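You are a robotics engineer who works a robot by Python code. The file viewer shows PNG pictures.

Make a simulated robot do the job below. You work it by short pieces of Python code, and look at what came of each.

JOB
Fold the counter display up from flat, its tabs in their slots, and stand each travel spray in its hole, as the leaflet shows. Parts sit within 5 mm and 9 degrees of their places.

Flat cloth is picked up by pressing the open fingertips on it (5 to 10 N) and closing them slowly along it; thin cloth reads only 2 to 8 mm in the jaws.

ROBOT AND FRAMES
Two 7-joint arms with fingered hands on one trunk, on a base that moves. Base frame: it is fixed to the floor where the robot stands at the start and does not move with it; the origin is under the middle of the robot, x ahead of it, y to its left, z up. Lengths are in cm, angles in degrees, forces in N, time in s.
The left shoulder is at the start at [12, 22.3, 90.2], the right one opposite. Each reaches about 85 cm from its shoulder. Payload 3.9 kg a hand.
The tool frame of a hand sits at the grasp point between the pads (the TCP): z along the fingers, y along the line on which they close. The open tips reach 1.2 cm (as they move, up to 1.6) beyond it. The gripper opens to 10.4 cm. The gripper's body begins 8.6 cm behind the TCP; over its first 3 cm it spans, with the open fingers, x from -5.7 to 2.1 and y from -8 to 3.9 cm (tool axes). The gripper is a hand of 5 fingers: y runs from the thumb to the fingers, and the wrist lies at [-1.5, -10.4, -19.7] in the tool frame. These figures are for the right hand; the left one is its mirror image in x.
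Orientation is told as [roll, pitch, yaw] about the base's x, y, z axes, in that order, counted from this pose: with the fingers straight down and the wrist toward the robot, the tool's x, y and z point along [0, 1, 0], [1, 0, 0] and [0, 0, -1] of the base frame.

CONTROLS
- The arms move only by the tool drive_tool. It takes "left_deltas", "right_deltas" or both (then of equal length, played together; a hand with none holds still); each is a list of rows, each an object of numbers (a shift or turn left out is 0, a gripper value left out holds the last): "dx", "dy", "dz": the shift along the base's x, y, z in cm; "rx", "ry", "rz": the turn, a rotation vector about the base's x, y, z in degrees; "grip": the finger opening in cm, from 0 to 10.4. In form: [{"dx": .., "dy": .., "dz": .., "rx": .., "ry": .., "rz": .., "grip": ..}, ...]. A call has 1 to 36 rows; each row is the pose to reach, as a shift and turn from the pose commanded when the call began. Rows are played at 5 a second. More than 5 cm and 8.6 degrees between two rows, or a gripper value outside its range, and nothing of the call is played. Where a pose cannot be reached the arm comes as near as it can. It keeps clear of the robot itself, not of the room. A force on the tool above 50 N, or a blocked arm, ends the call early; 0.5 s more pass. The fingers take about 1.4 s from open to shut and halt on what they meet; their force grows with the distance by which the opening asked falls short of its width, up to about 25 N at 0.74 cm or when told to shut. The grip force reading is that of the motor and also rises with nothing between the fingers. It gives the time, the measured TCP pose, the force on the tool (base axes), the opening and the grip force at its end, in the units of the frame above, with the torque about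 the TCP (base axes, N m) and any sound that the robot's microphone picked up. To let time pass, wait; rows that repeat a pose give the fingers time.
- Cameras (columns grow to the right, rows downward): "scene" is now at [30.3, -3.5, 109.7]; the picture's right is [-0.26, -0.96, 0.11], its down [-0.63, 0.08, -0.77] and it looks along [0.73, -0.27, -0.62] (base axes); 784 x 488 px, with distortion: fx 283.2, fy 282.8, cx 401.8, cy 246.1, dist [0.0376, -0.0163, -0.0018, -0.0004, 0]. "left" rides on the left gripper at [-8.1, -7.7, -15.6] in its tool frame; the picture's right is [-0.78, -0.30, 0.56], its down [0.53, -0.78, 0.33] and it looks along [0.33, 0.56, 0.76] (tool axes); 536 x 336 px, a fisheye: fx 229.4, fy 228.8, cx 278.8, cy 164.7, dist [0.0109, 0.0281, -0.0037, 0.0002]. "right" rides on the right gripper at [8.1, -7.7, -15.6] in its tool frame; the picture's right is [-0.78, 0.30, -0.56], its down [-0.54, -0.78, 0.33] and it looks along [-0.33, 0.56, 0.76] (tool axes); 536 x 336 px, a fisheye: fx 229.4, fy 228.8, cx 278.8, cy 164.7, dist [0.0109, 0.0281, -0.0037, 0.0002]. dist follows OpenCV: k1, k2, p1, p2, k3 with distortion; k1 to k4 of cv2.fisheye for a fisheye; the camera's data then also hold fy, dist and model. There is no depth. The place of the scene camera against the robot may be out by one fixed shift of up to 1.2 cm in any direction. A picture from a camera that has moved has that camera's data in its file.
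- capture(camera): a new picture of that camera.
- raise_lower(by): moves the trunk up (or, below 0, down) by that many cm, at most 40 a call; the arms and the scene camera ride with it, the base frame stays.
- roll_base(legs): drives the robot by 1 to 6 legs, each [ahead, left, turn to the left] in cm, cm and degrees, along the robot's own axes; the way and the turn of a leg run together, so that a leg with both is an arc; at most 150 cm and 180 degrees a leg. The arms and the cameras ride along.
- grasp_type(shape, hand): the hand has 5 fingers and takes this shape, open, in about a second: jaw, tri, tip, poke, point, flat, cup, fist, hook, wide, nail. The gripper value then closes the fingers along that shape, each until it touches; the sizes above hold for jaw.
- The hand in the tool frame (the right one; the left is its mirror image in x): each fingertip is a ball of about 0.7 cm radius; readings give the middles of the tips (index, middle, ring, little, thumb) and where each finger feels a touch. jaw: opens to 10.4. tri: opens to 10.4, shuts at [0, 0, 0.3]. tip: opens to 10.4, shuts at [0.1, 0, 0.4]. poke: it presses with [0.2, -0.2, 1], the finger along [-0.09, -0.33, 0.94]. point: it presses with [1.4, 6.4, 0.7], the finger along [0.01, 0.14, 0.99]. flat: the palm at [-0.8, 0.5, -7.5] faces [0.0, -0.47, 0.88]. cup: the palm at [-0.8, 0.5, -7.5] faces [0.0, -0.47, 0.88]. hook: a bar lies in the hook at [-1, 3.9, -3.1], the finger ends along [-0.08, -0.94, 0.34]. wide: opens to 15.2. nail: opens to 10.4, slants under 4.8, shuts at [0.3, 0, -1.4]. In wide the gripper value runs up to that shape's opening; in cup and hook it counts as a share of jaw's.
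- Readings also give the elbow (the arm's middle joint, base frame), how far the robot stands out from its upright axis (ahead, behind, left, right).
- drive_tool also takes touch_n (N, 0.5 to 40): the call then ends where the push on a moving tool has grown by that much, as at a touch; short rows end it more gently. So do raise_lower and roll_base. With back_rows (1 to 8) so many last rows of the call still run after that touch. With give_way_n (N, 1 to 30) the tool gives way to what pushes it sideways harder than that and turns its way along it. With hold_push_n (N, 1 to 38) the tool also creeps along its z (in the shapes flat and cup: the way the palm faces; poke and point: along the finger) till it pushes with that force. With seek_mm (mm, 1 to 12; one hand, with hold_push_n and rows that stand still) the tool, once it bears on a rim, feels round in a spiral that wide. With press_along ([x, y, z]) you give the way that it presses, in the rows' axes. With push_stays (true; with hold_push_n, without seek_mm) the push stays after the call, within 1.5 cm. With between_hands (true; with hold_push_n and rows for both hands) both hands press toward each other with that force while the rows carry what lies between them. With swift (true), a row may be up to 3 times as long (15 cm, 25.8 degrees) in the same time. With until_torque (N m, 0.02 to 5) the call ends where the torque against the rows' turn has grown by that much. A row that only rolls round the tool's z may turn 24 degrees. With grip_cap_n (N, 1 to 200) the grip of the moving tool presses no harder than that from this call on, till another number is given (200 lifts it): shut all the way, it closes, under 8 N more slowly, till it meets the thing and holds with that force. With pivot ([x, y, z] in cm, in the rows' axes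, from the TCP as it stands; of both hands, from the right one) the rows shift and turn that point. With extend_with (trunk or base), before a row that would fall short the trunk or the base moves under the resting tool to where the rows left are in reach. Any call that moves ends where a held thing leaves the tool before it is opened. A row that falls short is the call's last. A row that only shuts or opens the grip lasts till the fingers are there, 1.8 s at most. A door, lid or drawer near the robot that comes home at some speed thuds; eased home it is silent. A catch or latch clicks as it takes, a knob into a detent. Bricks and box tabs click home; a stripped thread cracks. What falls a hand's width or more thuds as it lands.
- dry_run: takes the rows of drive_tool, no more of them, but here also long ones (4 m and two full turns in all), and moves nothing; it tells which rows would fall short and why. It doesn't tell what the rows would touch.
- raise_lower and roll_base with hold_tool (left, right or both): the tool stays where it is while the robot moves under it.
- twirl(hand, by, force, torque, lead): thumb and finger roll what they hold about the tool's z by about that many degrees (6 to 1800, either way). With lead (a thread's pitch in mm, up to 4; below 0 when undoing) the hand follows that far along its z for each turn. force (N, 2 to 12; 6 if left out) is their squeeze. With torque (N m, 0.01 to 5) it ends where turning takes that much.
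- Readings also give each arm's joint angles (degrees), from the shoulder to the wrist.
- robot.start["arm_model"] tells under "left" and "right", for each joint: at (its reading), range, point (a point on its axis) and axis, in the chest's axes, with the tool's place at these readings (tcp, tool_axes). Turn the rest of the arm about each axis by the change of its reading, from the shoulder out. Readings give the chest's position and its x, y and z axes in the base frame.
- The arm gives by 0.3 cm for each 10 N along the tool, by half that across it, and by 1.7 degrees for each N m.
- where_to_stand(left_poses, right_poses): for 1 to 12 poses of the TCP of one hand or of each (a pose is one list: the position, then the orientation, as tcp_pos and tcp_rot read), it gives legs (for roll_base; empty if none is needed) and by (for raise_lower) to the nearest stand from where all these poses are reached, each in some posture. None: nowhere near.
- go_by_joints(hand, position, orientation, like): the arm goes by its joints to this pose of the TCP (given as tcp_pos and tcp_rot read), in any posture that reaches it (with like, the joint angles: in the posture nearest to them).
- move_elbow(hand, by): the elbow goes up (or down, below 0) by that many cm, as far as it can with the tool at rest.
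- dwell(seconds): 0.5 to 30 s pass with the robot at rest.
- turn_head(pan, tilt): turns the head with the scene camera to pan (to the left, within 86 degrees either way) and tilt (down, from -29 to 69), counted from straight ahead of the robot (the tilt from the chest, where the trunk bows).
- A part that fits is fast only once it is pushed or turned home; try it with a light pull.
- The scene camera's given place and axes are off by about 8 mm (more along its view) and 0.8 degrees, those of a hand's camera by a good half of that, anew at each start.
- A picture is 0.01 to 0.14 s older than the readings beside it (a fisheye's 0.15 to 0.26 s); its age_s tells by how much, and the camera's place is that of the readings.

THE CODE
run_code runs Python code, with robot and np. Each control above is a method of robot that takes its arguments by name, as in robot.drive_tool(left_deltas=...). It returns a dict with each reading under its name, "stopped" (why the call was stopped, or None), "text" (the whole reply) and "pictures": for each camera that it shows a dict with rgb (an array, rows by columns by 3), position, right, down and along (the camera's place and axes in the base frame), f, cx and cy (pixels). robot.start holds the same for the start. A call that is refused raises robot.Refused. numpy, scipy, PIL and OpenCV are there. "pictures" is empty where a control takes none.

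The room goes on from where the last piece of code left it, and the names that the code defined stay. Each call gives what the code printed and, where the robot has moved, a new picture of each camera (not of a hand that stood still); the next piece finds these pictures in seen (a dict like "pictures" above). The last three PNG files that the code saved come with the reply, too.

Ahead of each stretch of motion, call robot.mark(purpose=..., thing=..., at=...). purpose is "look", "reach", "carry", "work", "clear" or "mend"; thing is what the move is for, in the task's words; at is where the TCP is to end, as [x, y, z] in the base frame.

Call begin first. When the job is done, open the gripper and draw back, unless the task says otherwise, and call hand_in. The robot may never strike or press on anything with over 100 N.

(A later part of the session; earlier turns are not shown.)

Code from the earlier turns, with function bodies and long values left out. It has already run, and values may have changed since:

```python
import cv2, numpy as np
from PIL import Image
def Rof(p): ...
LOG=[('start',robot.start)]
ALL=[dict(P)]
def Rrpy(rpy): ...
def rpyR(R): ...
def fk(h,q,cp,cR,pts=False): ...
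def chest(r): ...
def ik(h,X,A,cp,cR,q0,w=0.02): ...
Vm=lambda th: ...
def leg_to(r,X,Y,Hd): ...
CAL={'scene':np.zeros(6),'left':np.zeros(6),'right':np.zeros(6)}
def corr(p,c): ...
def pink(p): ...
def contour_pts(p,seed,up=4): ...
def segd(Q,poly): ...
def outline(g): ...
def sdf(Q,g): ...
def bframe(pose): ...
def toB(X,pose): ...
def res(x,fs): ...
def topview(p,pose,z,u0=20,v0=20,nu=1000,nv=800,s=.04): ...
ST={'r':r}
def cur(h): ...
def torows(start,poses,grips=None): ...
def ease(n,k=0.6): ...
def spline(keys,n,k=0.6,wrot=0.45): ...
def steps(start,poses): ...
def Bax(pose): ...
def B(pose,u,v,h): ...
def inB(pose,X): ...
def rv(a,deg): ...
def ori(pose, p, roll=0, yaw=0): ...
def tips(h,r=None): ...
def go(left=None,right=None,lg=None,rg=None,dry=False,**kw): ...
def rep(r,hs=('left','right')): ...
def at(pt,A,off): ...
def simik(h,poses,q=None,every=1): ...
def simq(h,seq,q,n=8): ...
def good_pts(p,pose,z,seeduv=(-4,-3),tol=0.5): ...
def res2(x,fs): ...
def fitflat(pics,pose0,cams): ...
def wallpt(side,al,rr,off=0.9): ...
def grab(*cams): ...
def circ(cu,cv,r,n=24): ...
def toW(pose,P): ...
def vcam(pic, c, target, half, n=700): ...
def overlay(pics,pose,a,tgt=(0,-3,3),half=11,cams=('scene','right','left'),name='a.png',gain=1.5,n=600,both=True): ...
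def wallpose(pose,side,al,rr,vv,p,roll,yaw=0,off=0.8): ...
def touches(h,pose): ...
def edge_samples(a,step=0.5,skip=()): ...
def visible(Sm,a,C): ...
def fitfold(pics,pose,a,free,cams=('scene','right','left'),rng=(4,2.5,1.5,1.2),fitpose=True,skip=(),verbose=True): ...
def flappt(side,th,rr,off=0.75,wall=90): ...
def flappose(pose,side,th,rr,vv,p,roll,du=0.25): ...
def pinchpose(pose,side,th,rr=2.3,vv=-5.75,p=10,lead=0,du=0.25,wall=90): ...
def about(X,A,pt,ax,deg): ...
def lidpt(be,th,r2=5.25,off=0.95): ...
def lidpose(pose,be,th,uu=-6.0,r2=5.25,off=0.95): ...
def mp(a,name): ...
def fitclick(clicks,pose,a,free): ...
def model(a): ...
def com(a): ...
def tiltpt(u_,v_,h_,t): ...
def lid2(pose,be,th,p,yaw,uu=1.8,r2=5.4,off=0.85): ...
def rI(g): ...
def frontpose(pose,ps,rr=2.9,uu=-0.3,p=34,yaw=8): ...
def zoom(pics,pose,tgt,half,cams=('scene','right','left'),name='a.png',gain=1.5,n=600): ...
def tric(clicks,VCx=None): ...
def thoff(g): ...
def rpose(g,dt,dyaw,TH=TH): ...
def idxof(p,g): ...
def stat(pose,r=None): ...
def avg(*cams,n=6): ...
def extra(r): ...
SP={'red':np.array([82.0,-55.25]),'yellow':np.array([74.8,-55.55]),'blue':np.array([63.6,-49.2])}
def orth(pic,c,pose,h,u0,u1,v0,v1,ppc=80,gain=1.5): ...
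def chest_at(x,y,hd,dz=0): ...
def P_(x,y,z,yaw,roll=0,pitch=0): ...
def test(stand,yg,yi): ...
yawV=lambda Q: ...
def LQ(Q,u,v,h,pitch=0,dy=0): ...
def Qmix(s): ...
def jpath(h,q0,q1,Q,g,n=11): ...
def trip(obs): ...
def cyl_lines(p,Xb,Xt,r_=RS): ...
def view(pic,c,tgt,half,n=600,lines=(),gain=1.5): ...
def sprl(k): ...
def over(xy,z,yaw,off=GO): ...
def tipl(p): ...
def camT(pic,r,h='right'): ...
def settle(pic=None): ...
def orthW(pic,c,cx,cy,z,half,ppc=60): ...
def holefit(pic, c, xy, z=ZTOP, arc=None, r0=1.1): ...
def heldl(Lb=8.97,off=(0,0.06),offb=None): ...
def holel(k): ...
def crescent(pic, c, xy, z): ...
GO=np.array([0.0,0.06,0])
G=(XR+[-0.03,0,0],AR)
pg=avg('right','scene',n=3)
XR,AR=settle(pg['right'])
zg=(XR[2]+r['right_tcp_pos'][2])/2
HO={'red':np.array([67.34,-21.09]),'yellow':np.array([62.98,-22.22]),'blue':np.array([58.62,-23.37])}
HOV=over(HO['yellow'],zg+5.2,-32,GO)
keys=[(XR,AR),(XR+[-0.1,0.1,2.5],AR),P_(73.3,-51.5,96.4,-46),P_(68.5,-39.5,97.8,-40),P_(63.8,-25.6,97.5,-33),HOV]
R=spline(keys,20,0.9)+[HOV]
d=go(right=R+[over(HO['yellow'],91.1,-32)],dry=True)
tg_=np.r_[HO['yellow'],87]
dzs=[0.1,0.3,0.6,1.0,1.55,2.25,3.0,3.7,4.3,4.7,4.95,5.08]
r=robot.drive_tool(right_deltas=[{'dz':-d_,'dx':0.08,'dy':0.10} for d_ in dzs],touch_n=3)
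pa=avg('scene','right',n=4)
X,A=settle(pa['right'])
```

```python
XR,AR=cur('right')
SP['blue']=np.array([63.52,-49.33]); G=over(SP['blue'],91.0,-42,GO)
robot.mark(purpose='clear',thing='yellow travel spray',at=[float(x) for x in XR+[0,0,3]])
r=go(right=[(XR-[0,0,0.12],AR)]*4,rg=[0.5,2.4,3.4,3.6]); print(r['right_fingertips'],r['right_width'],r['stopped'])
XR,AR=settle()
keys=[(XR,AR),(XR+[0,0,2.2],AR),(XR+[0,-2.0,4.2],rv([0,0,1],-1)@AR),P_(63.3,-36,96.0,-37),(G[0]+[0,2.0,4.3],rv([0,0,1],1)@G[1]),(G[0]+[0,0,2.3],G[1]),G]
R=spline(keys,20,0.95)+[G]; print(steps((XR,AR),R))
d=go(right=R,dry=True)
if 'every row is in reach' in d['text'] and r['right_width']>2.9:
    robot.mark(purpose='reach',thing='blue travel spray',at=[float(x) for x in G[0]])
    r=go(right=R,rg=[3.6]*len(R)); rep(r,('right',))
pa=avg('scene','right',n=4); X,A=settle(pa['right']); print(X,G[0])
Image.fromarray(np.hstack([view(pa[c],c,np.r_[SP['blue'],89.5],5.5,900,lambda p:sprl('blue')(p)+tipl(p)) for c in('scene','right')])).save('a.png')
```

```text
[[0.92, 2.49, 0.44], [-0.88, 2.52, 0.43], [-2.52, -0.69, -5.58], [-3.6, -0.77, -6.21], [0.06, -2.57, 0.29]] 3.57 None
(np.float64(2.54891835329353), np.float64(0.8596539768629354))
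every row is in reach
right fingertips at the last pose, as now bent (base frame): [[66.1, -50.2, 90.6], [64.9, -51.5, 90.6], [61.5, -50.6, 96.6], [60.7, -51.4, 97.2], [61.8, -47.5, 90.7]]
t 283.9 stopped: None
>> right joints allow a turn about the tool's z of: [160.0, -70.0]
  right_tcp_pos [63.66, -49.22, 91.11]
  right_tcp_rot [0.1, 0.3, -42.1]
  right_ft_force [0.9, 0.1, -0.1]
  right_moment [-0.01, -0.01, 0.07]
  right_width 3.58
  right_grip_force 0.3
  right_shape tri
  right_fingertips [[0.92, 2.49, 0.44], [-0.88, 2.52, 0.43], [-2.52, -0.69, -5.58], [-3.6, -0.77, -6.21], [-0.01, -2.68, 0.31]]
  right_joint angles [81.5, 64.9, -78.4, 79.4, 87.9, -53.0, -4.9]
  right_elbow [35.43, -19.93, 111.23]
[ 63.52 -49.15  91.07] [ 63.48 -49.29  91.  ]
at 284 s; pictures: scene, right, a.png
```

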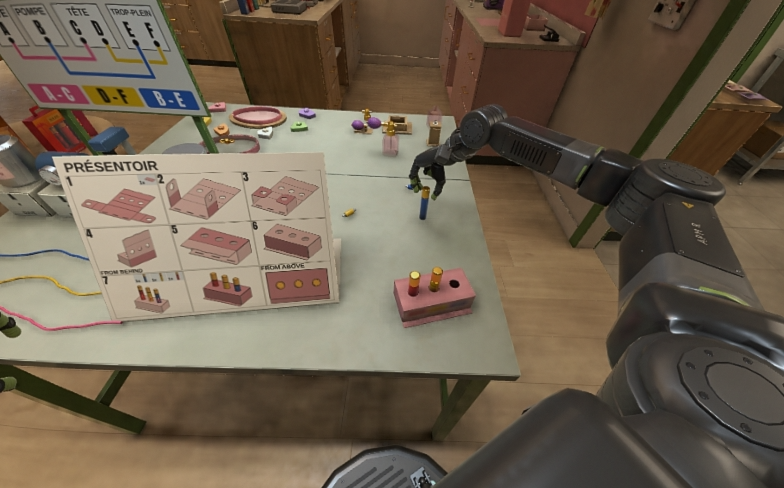

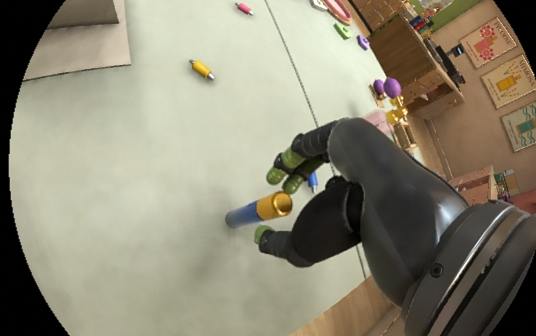

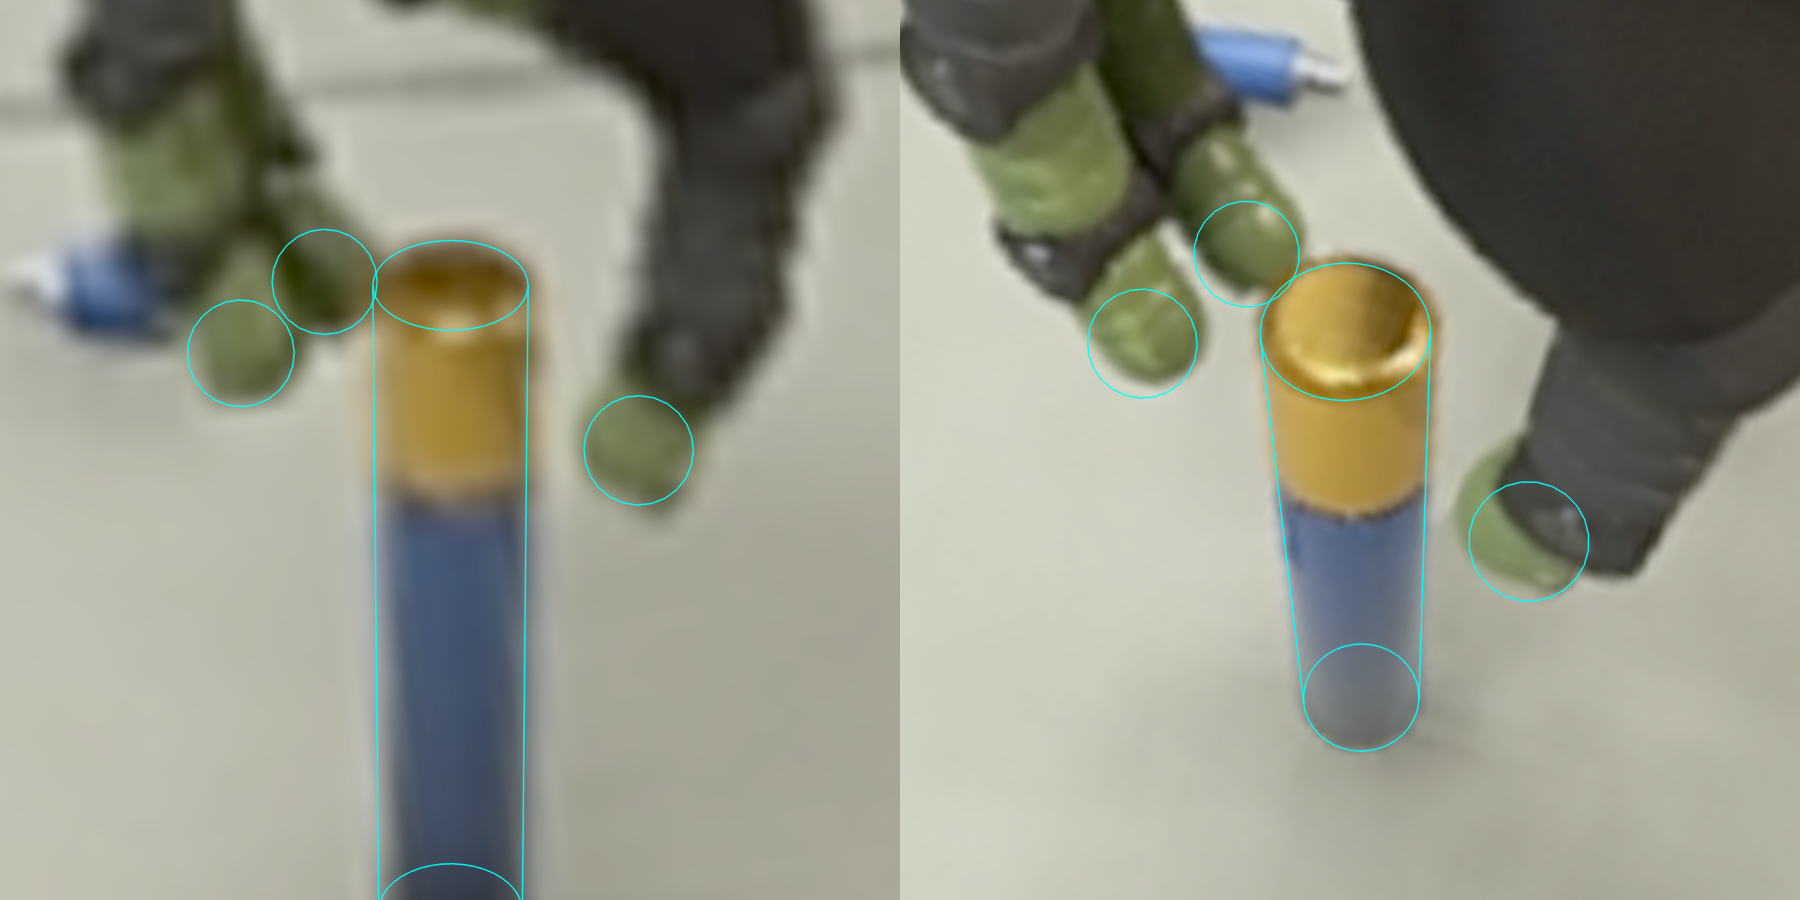

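```python
XR,AR=cur('right'); G=(XR+[-0.06,-0.07,0],AR)
r=go(right=[G]*7,rg=[3.1,2.7,2.2,1.7,1.0,0.5,0.5],grip_cap_n=6); print(r['right_fingertips'],r['right_touch'],r['right_tcp_pos'])
pg=avg('right','scene',n=3); XR,AR=settle(pg['right']); zg=(XR[2]+r['right_tcp_pos'][2])/2; print('grasp z',zg)
HOV=over(HO['blue']+[-0.03,0.02],zg+5.2,-32,GO)
keys=[(XR,AR),(XR+[-0.1,0.1,2.5],AR),P_(62.6,-45.7,96.3,-40.5),P_(60.6,-36.5,97.7,-36.5),P_(59.0,-26.7,97.4,-33),HOV]
R=spline(keys,18,0.9)+[HOV]
d=go(right=R+[over(HO['blue'],91.1,-32)],dry=True)
if 'every row is in reach' in d['text'] and sum(t is not None for t in r['right_touch'])>=3:
    robot.mark(purpose='carry',thing='blue travel spray',at=[float(HO['blue'][0]),float(HO['blue'][1]),91.2])
    r=go(right=R); rep(r,('right',))
pa=avg('scene','right',n=8); X,A=settle(pa['right']); print(X,rpyR(A))
tg_=np.r_[HO['blue'],87]
Image.fromarray(np.hstack([view(pa[c],c,tg_,3.5,900) for c in('scene','right')])).save('a.png')
for c,x0 in(('scene',[58.46,-23.62]),('right',[58.8,-23.45])):
    fo,fi,sl,n_=crescent(pa[c],c,x0,86.65)
    print(c,'hole',fo.round(3),'foot',fi.round(3),'slope',sl.round(2),n_)
    for dz in(0.3,0.45,0.6): print('   dz',dz,'hole-foot',(fo[:2]-(fi[:2]+sl*dz)).round(3))
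print((X[2]+r['right_tcp_pos'][2])/2-zg-4.6)
```

```text
[[0.89, 1.5, 0.38], [-0.98, 1.46, 0.35], [-2.44, -0.65, -6.17], [-3.6, -0.73, -6.84], [0.06, -1.43, 0.29]] [[0.61, 0.94, 0.39], [-0.5, 0.95, 0.31], None, None, [-0.01, -0.8, 0.29]] [63.58, -49.14, 91.12]
grasp z 91.10032951052823
every row is in reach
right fingertips at the last pose, as now bent (base frame): [[60.3, -23.4, 90.6], [59.4, -24.9, 90.7], [56.8, -25.1, 97.2], [56.1, -26.0, 97.8], [57.4, -22.6, 90.7]]
t 291.9 stopped: None
>> right joints allow a turn about the tool's z of: [20.0, -200.0]
  right_tcp_pos [58.6, -23.49, 96.27]
  right_tcp_rot [-0.3, -0.1, -31.9]
  right_ft_force [0.0, -0.6, -1.2]
  right_moment [0.0, 0.02, 0.02]
  right_width 1.47
  right_grip_force 3.7
  right_shape tri
  right_fingertips [[0.84, 1.37, 0.39], [-0.98, 1.46, 0.35], [-2.58, -0.47, -6.26], [-3.7, -0.52, -6.86], [0.06, -1.43, 0.29]]
  right_touch [[0.59, 1.04, 0.44], [-0.53, 1.0, 0.28], None, None, [0.15, -0.83, 0.24]]
  right_joint angles [89.1, 101.0, -81.8, 136.5, 87.6, -55.2, 9.1]
  right_elbow [22.43, -4.82, 114.85]
[ 58.61 -23.48  96.18] [ -0.18  -0.2  -31.84]
scene hole [ 58.43 -23.64   1.05] foot [ 58.23 -23.98   0.92] slope [0.27 0.72] (35, 34)
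   dz 0.3 hole-foot [0.12 0.13]
   dz 0.45 hole-foot [0.08 0.02]
   dz 0.6 hole-foot [ 0.04 -0.09]
right hole [ 58.84 -23.64   1.07] foot [ 58.71 -23.78   0.92] slope [-0.1   0.43] (27, 24)
   dz 0.3 hole-foot [0.15 0.02]
   dz 0.45 hole-foot [ 0.17 -0.05]
   dz 0.6 hole-foot [ 0.18 -0.11]
0.5256196012986525
at 292 s; pictures: scene, right, a.png
```

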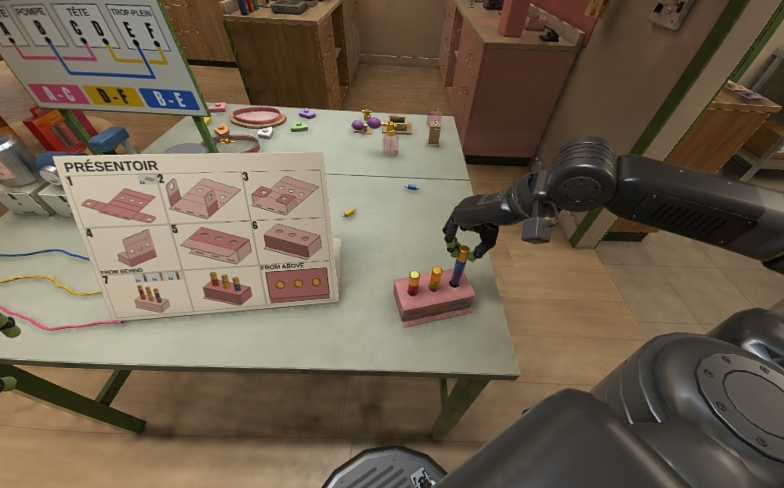

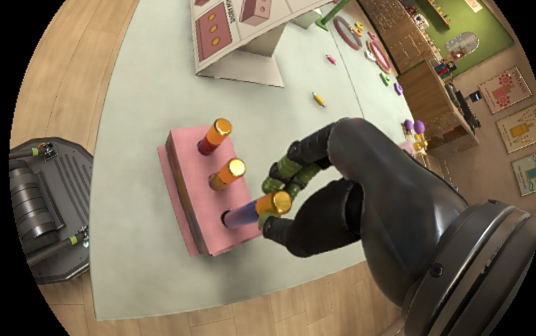

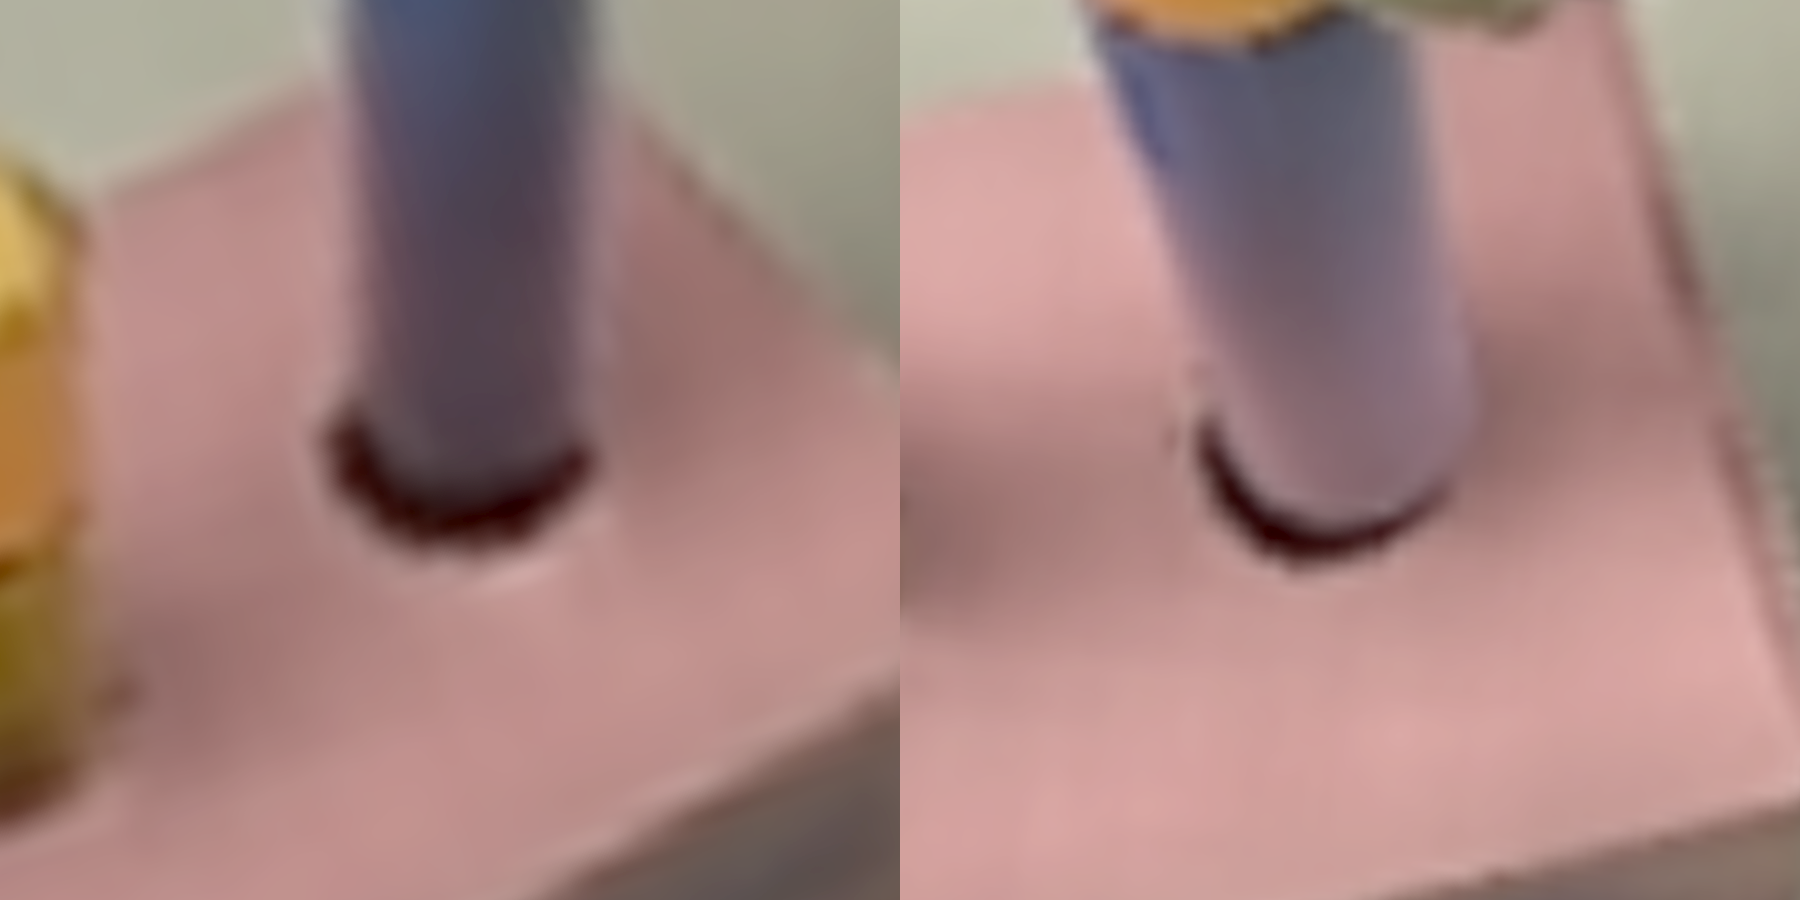

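```python
dzs=[0.1,0.3,0.55,0.85,1.2,1.7,2.35,3.05,3.75,4.35,4.75,5.0,5.15]
r=robot.drive_tool(right_deltas=[{'dz':-d_,'dx':0.08,'dy':-0.04} for d_ in dzs],touch_n=3); ST['r']=r; LOG.append(('drive',r)); rep(r,('right',))
pa=avg('scene','right',n=6); X,A=settle(pa['right']); print(X,rpyR(A))
Image.fromarray(np.hstack([view(pa[c],c,np.r_[HO['blue']+[1.5,0.4],87.5],7,900) for c in('scene','right')])).save('a.png')
```

```text
t 295.6 stopped: stopped in row 13 (right hand): the force on the tool changed by as much as was asked; the commanded pose now lies on the row's line, as far along as the tool got
>> right joints allow a turn about the tool's z of: [20.0, -200.0]
>> stopped in row 13 (right hand): the force on the tool changed by as much as was asked; the commanded pose now lies on the row's line, as far along as the tool got
  right_tcp_pos [58.66, -23.53, 91.24]
  right_tcp_rot [-0.2, -0.1, -31.9]
  right_ft_force [-0.1, 0.2, -0.7]
  right_moment [0.05, -0.04, 0.03]
  right_width 1.37
  right_grip_force 5.1
  right_shape tri
  right_fingertips [[0.84, 1.37, 0.39], [-0.78, 1.5, 0.32], [-2.52, -0.55, -6.4], [-3.7, -0.62, -6.88], [0.05, -1.45, 0.35]]
  right_touch [[0.58, 0.92, 0.36], [-0.47, 0.86, 0.35], None, None, [0.13, -0.9, 0.24]]
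  right_joint angles [82.9, 100.4, -87.9, 136.1, 78.3, -46.2, 11.0]
  right_elbow [22.68, -5.23, 115.03]
[ 58.64 -23.59  91.26] [ -0.1   -0.18 -31.83]
at 296 s; pictures: scene, right, a.png
```

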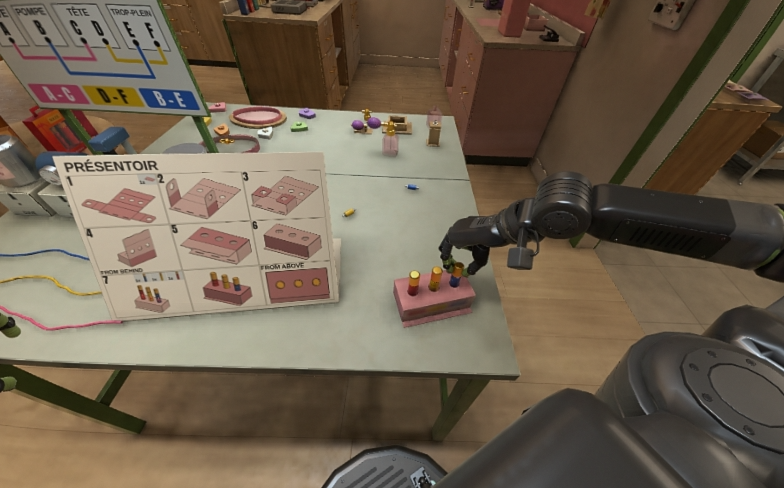

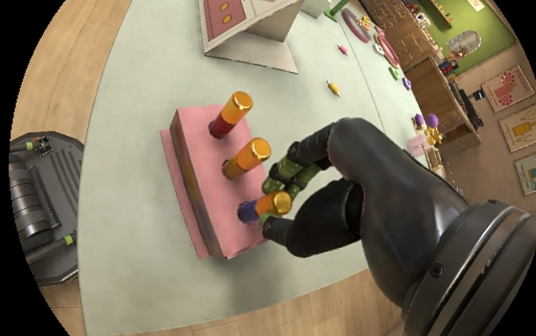

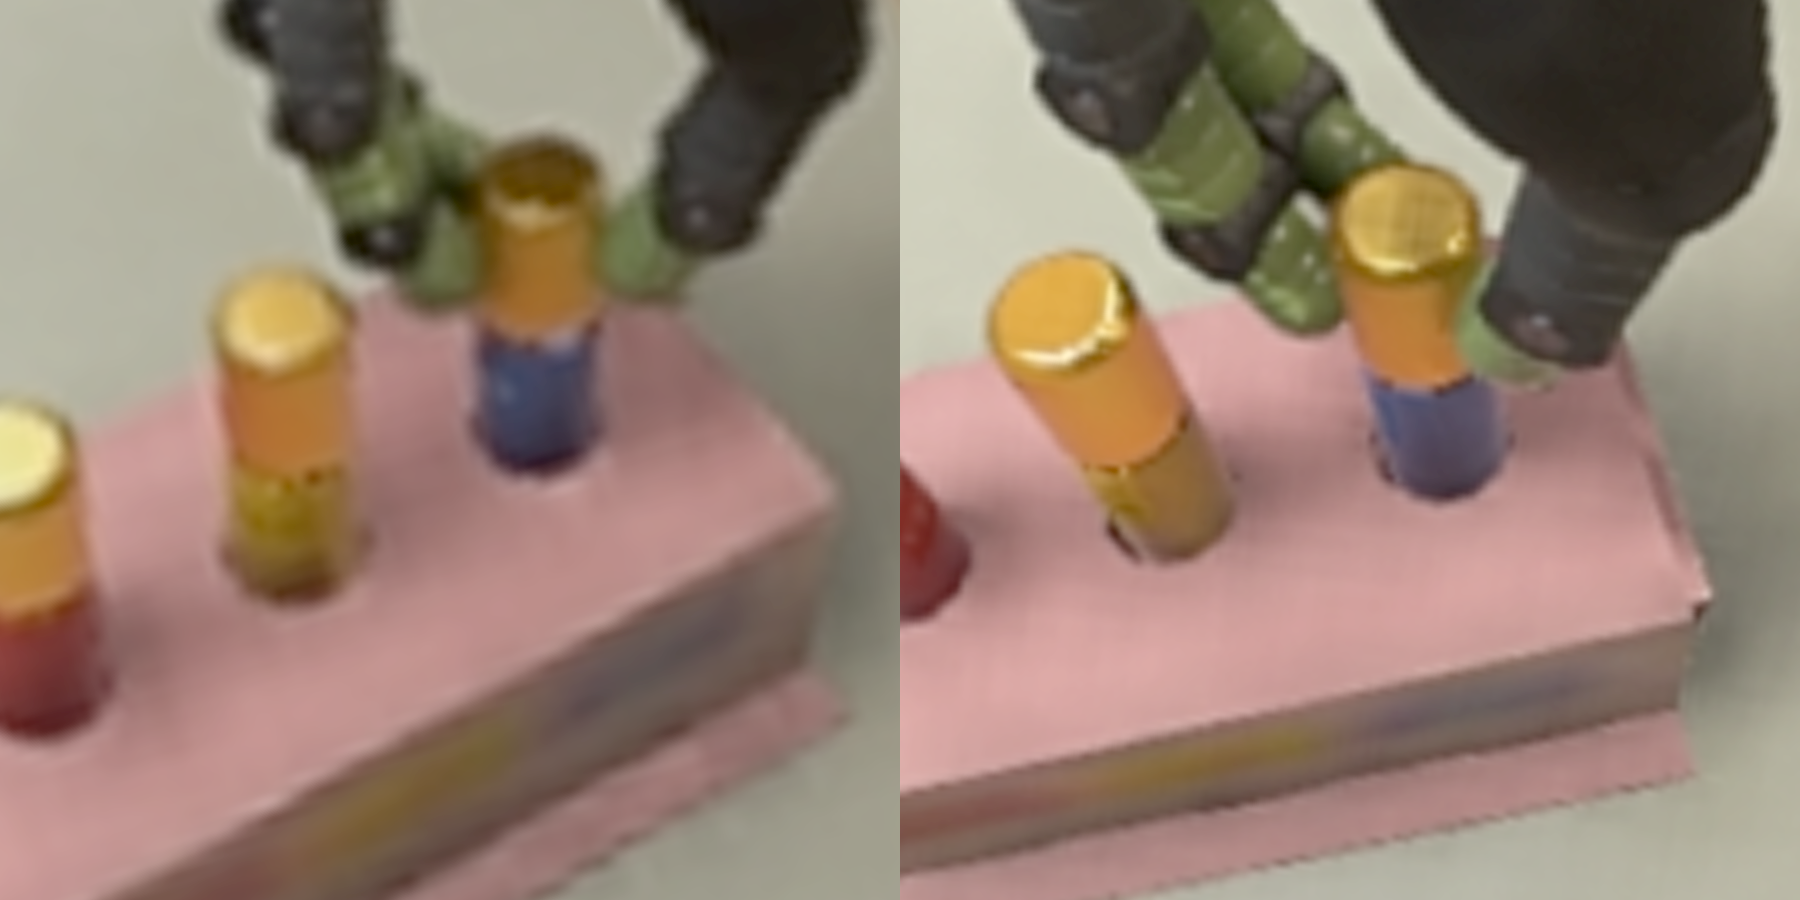

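```python
XR,AR=cur('right'); END=P_(43,-25,101,-32)
robot.mark(purpose='clear',thing='blue travel spray',at=[float(x) for x in END[0]])
keys=[(XR,AR),(XR+[0,0,2.4],AR),(XR+[-2.0,-0.3,5.2],AR),END]
R=[(XR,AR)]*4+spline(keys,13,0.9); gs=[2.4,3.4,3.6,3.6]+[3.6]*6+[4,4.6,5.2,5.8,6.4,7,7]
d=go(right=R,rg=gs,dry=True)
if 'every row is in reach' in d['text']:
    r=go(right=R,rg=gs); rep(r,('right',))
pa=avg('scene','right',n=8); ALL.append(pa)
Image.fromarray(np.hstack([view(pa[c],c,np.r_[HO['yellow'],86.5],10.5,950) for c in('scene','right')])).save('a.png')
```

```text
every row is in reach
right fingertips at the last pose, as now bent (base frame): [[44.7, -24.9, 100.6], [43.8, -26.4, 100.7], [41.3, -26.7, 107.4], [40.6, -27.7, 107.9], [41.8, -24.1, 100.7]]
t 300.6 stopped: None
>> right joints allow a turn about the tool's z of: [110.0, -90.0]
  right_tcp_pos [42.98, -24.91, 101.08]
  right_tcp_rot [-0.3, -0.2, -31.9]
  right_ft_force [0.1, 0.9, -0.6]
  right_moment [0.0, 0.03, 0.02]
  right_width 6.86
  right_grip_force 0.0
  right_shape tri
  right_fingertips [[0.9, 4.23, 0.39], [-0.84, 4.35, 0.37], [-2.5, -0.69, -5.62], [-3.74, -0.8, -6.17], [-0.08, -4.25, 0.31]]
  right_joint angles [94.3, 120.0, -78.0, 120.5, 113.2, -67.9, -28.8]
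  right_elbow [19.67, 5.63, 114.66]
at 301 s; pictures: scene, right, a.png
```

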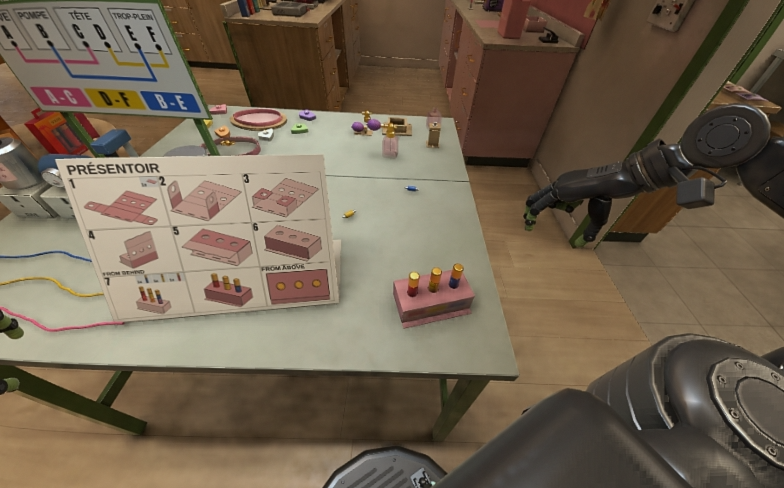

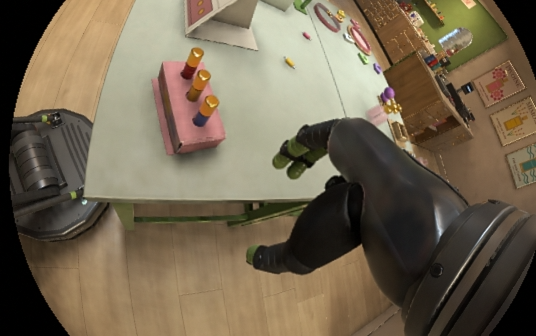

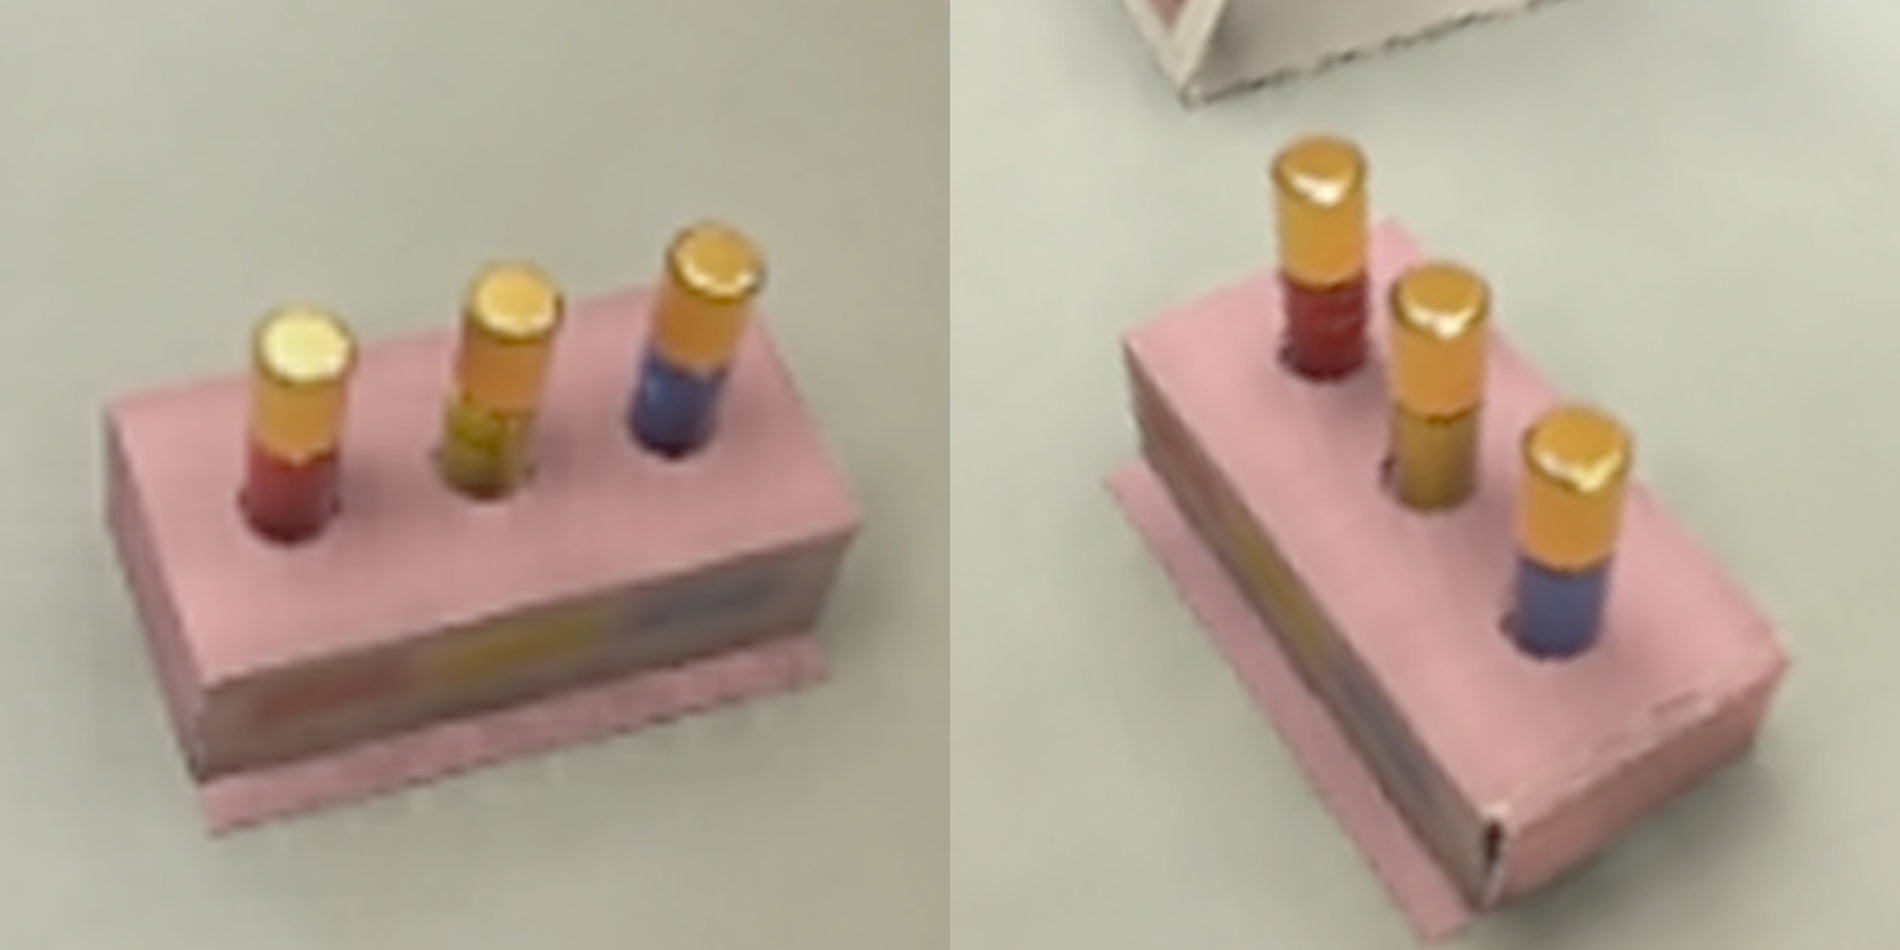

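```python
for k,tp,bt in[('red',[('scene',(305,347)),('right',(1320-950,168))],[('scene',(290,505)),('right',(1324-950,349))]),
               ('yellow',[('scene',(512,301)),('right',(1440-950,296))],[('scene',(484,461)),('right',(1430-950,476))]),
               ('blue',[('scene',(715,260)),('right',(1578-950,444))],[('scene',(671,421)),('right',(1554-950,619))])]:
    Xt,e=tric(tp); Xb,e2=tric(bt); d=Xt-Xb
    print(k,'top',Xt.round(2),'hole',Xb.round(2),'offset',d.round(2),'lean deg',round(float(np.degrees(np.arctan2(np.hypot(*d[:2]),d[2]))),1))
Q3=np.array([63.0,-22.3,14.7]); p=corr(pa['right'],CAL['right'])
print(inB(Q3,p['position']))
im=np.hstack([view(pa['right'],'right',B(Q3,-7.5,-1,2.2),5,900),view(pa['scene'],'scene',B(Q3,4,-3.8,1.5),6,900)]); Image.fromarray(im).save('a.png')
s0=ALL[2]['scene']; tgt=np.array([80,-60,83.]); Image.fromarray(np.hstack([view(s0,'scene',tgt,38,900),view(pa['scene'],'scene',tgt,38,900)])).save('b.png')
```

```text
red top [ 67.12 -21.35  92.24] hole [ 67.11 -21.18  86.8 ] offset [ 0.01 -0.17  5.44] lean deg 1.8
yellow top [ 62.82 -22.53  92.23] hole [ 62.77 -22.32  86.77] offset [ 0.05 -0.21  5.46] lean deg 2.3
blue top [ 58.45 -23.65  92.26] hole [ 58.42 -23.51  86.69] offset [ 0.03 -0.14  5.57] lean deg 1.5
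[-19.84 -13.21  33.96]
at 301 s; pictures: a.png, b.png
```

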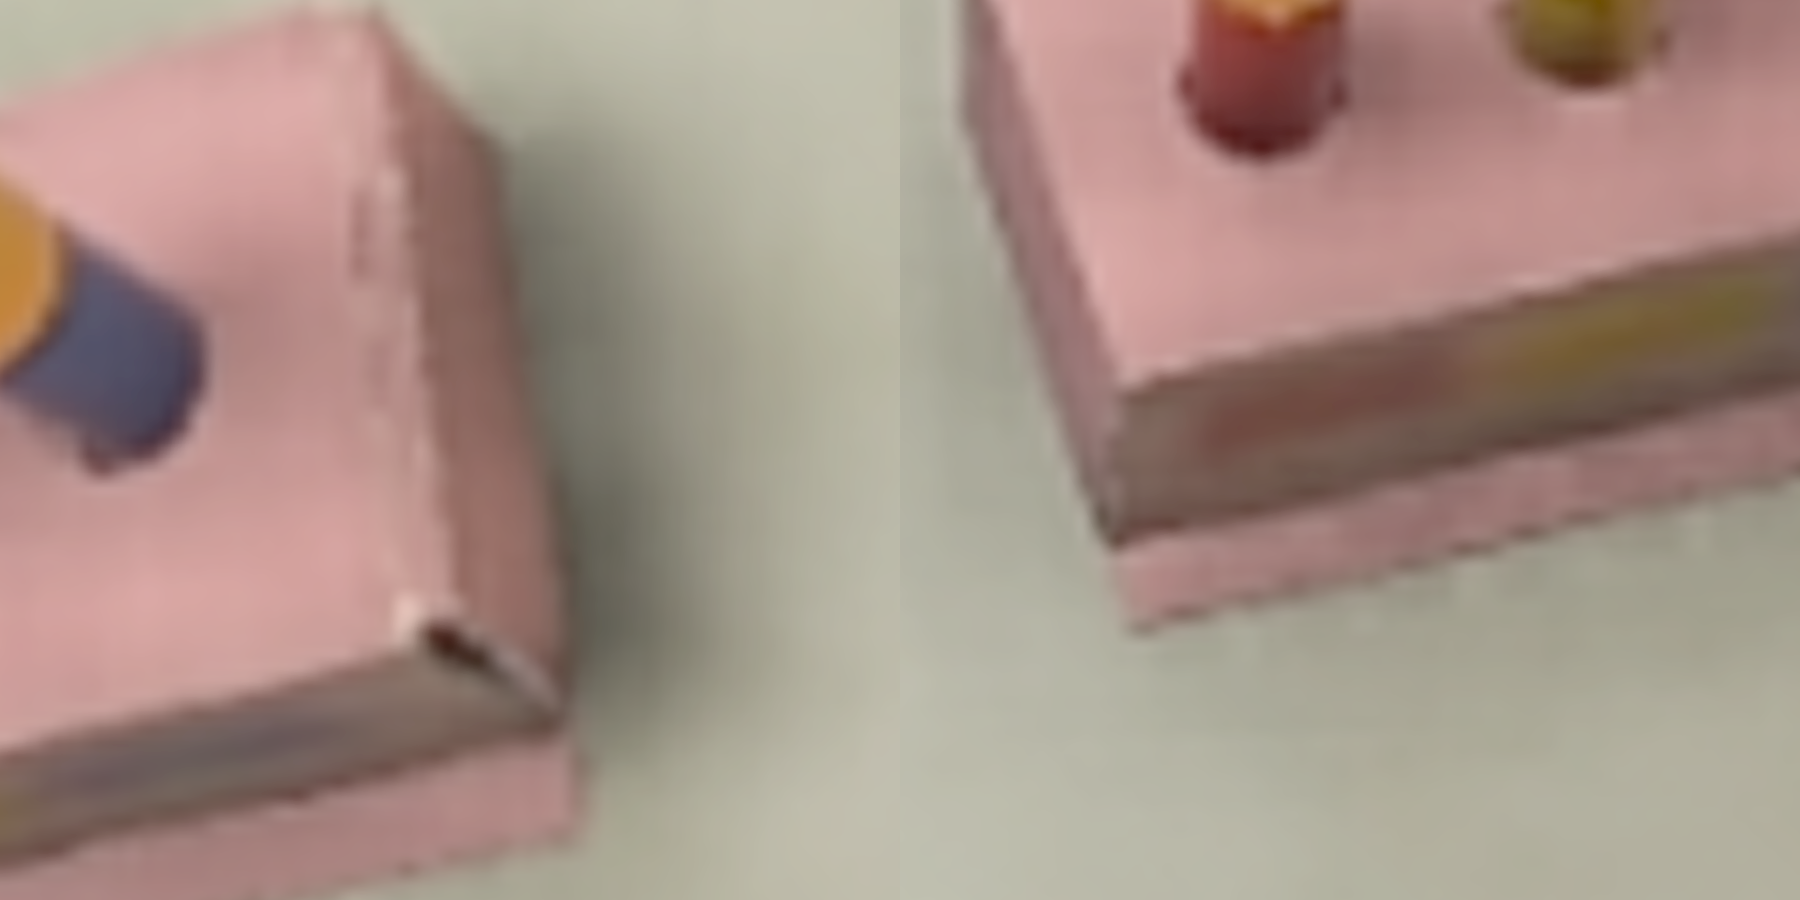

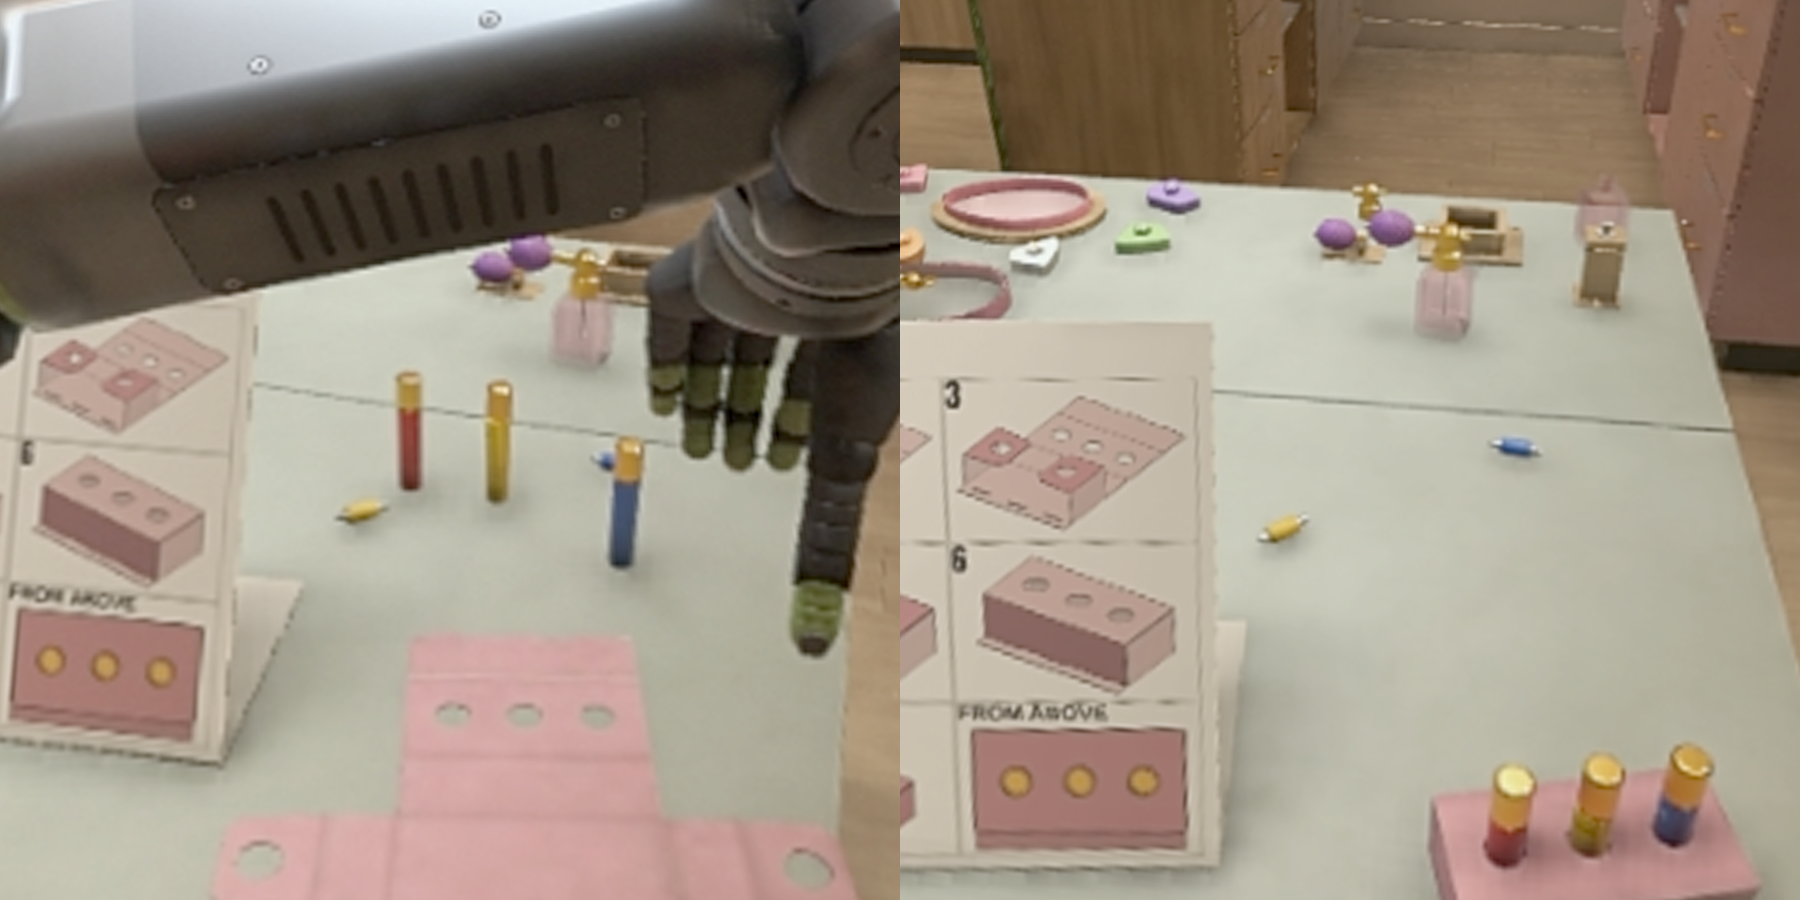

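Request:
hand_in()

```text
Handed in.
```

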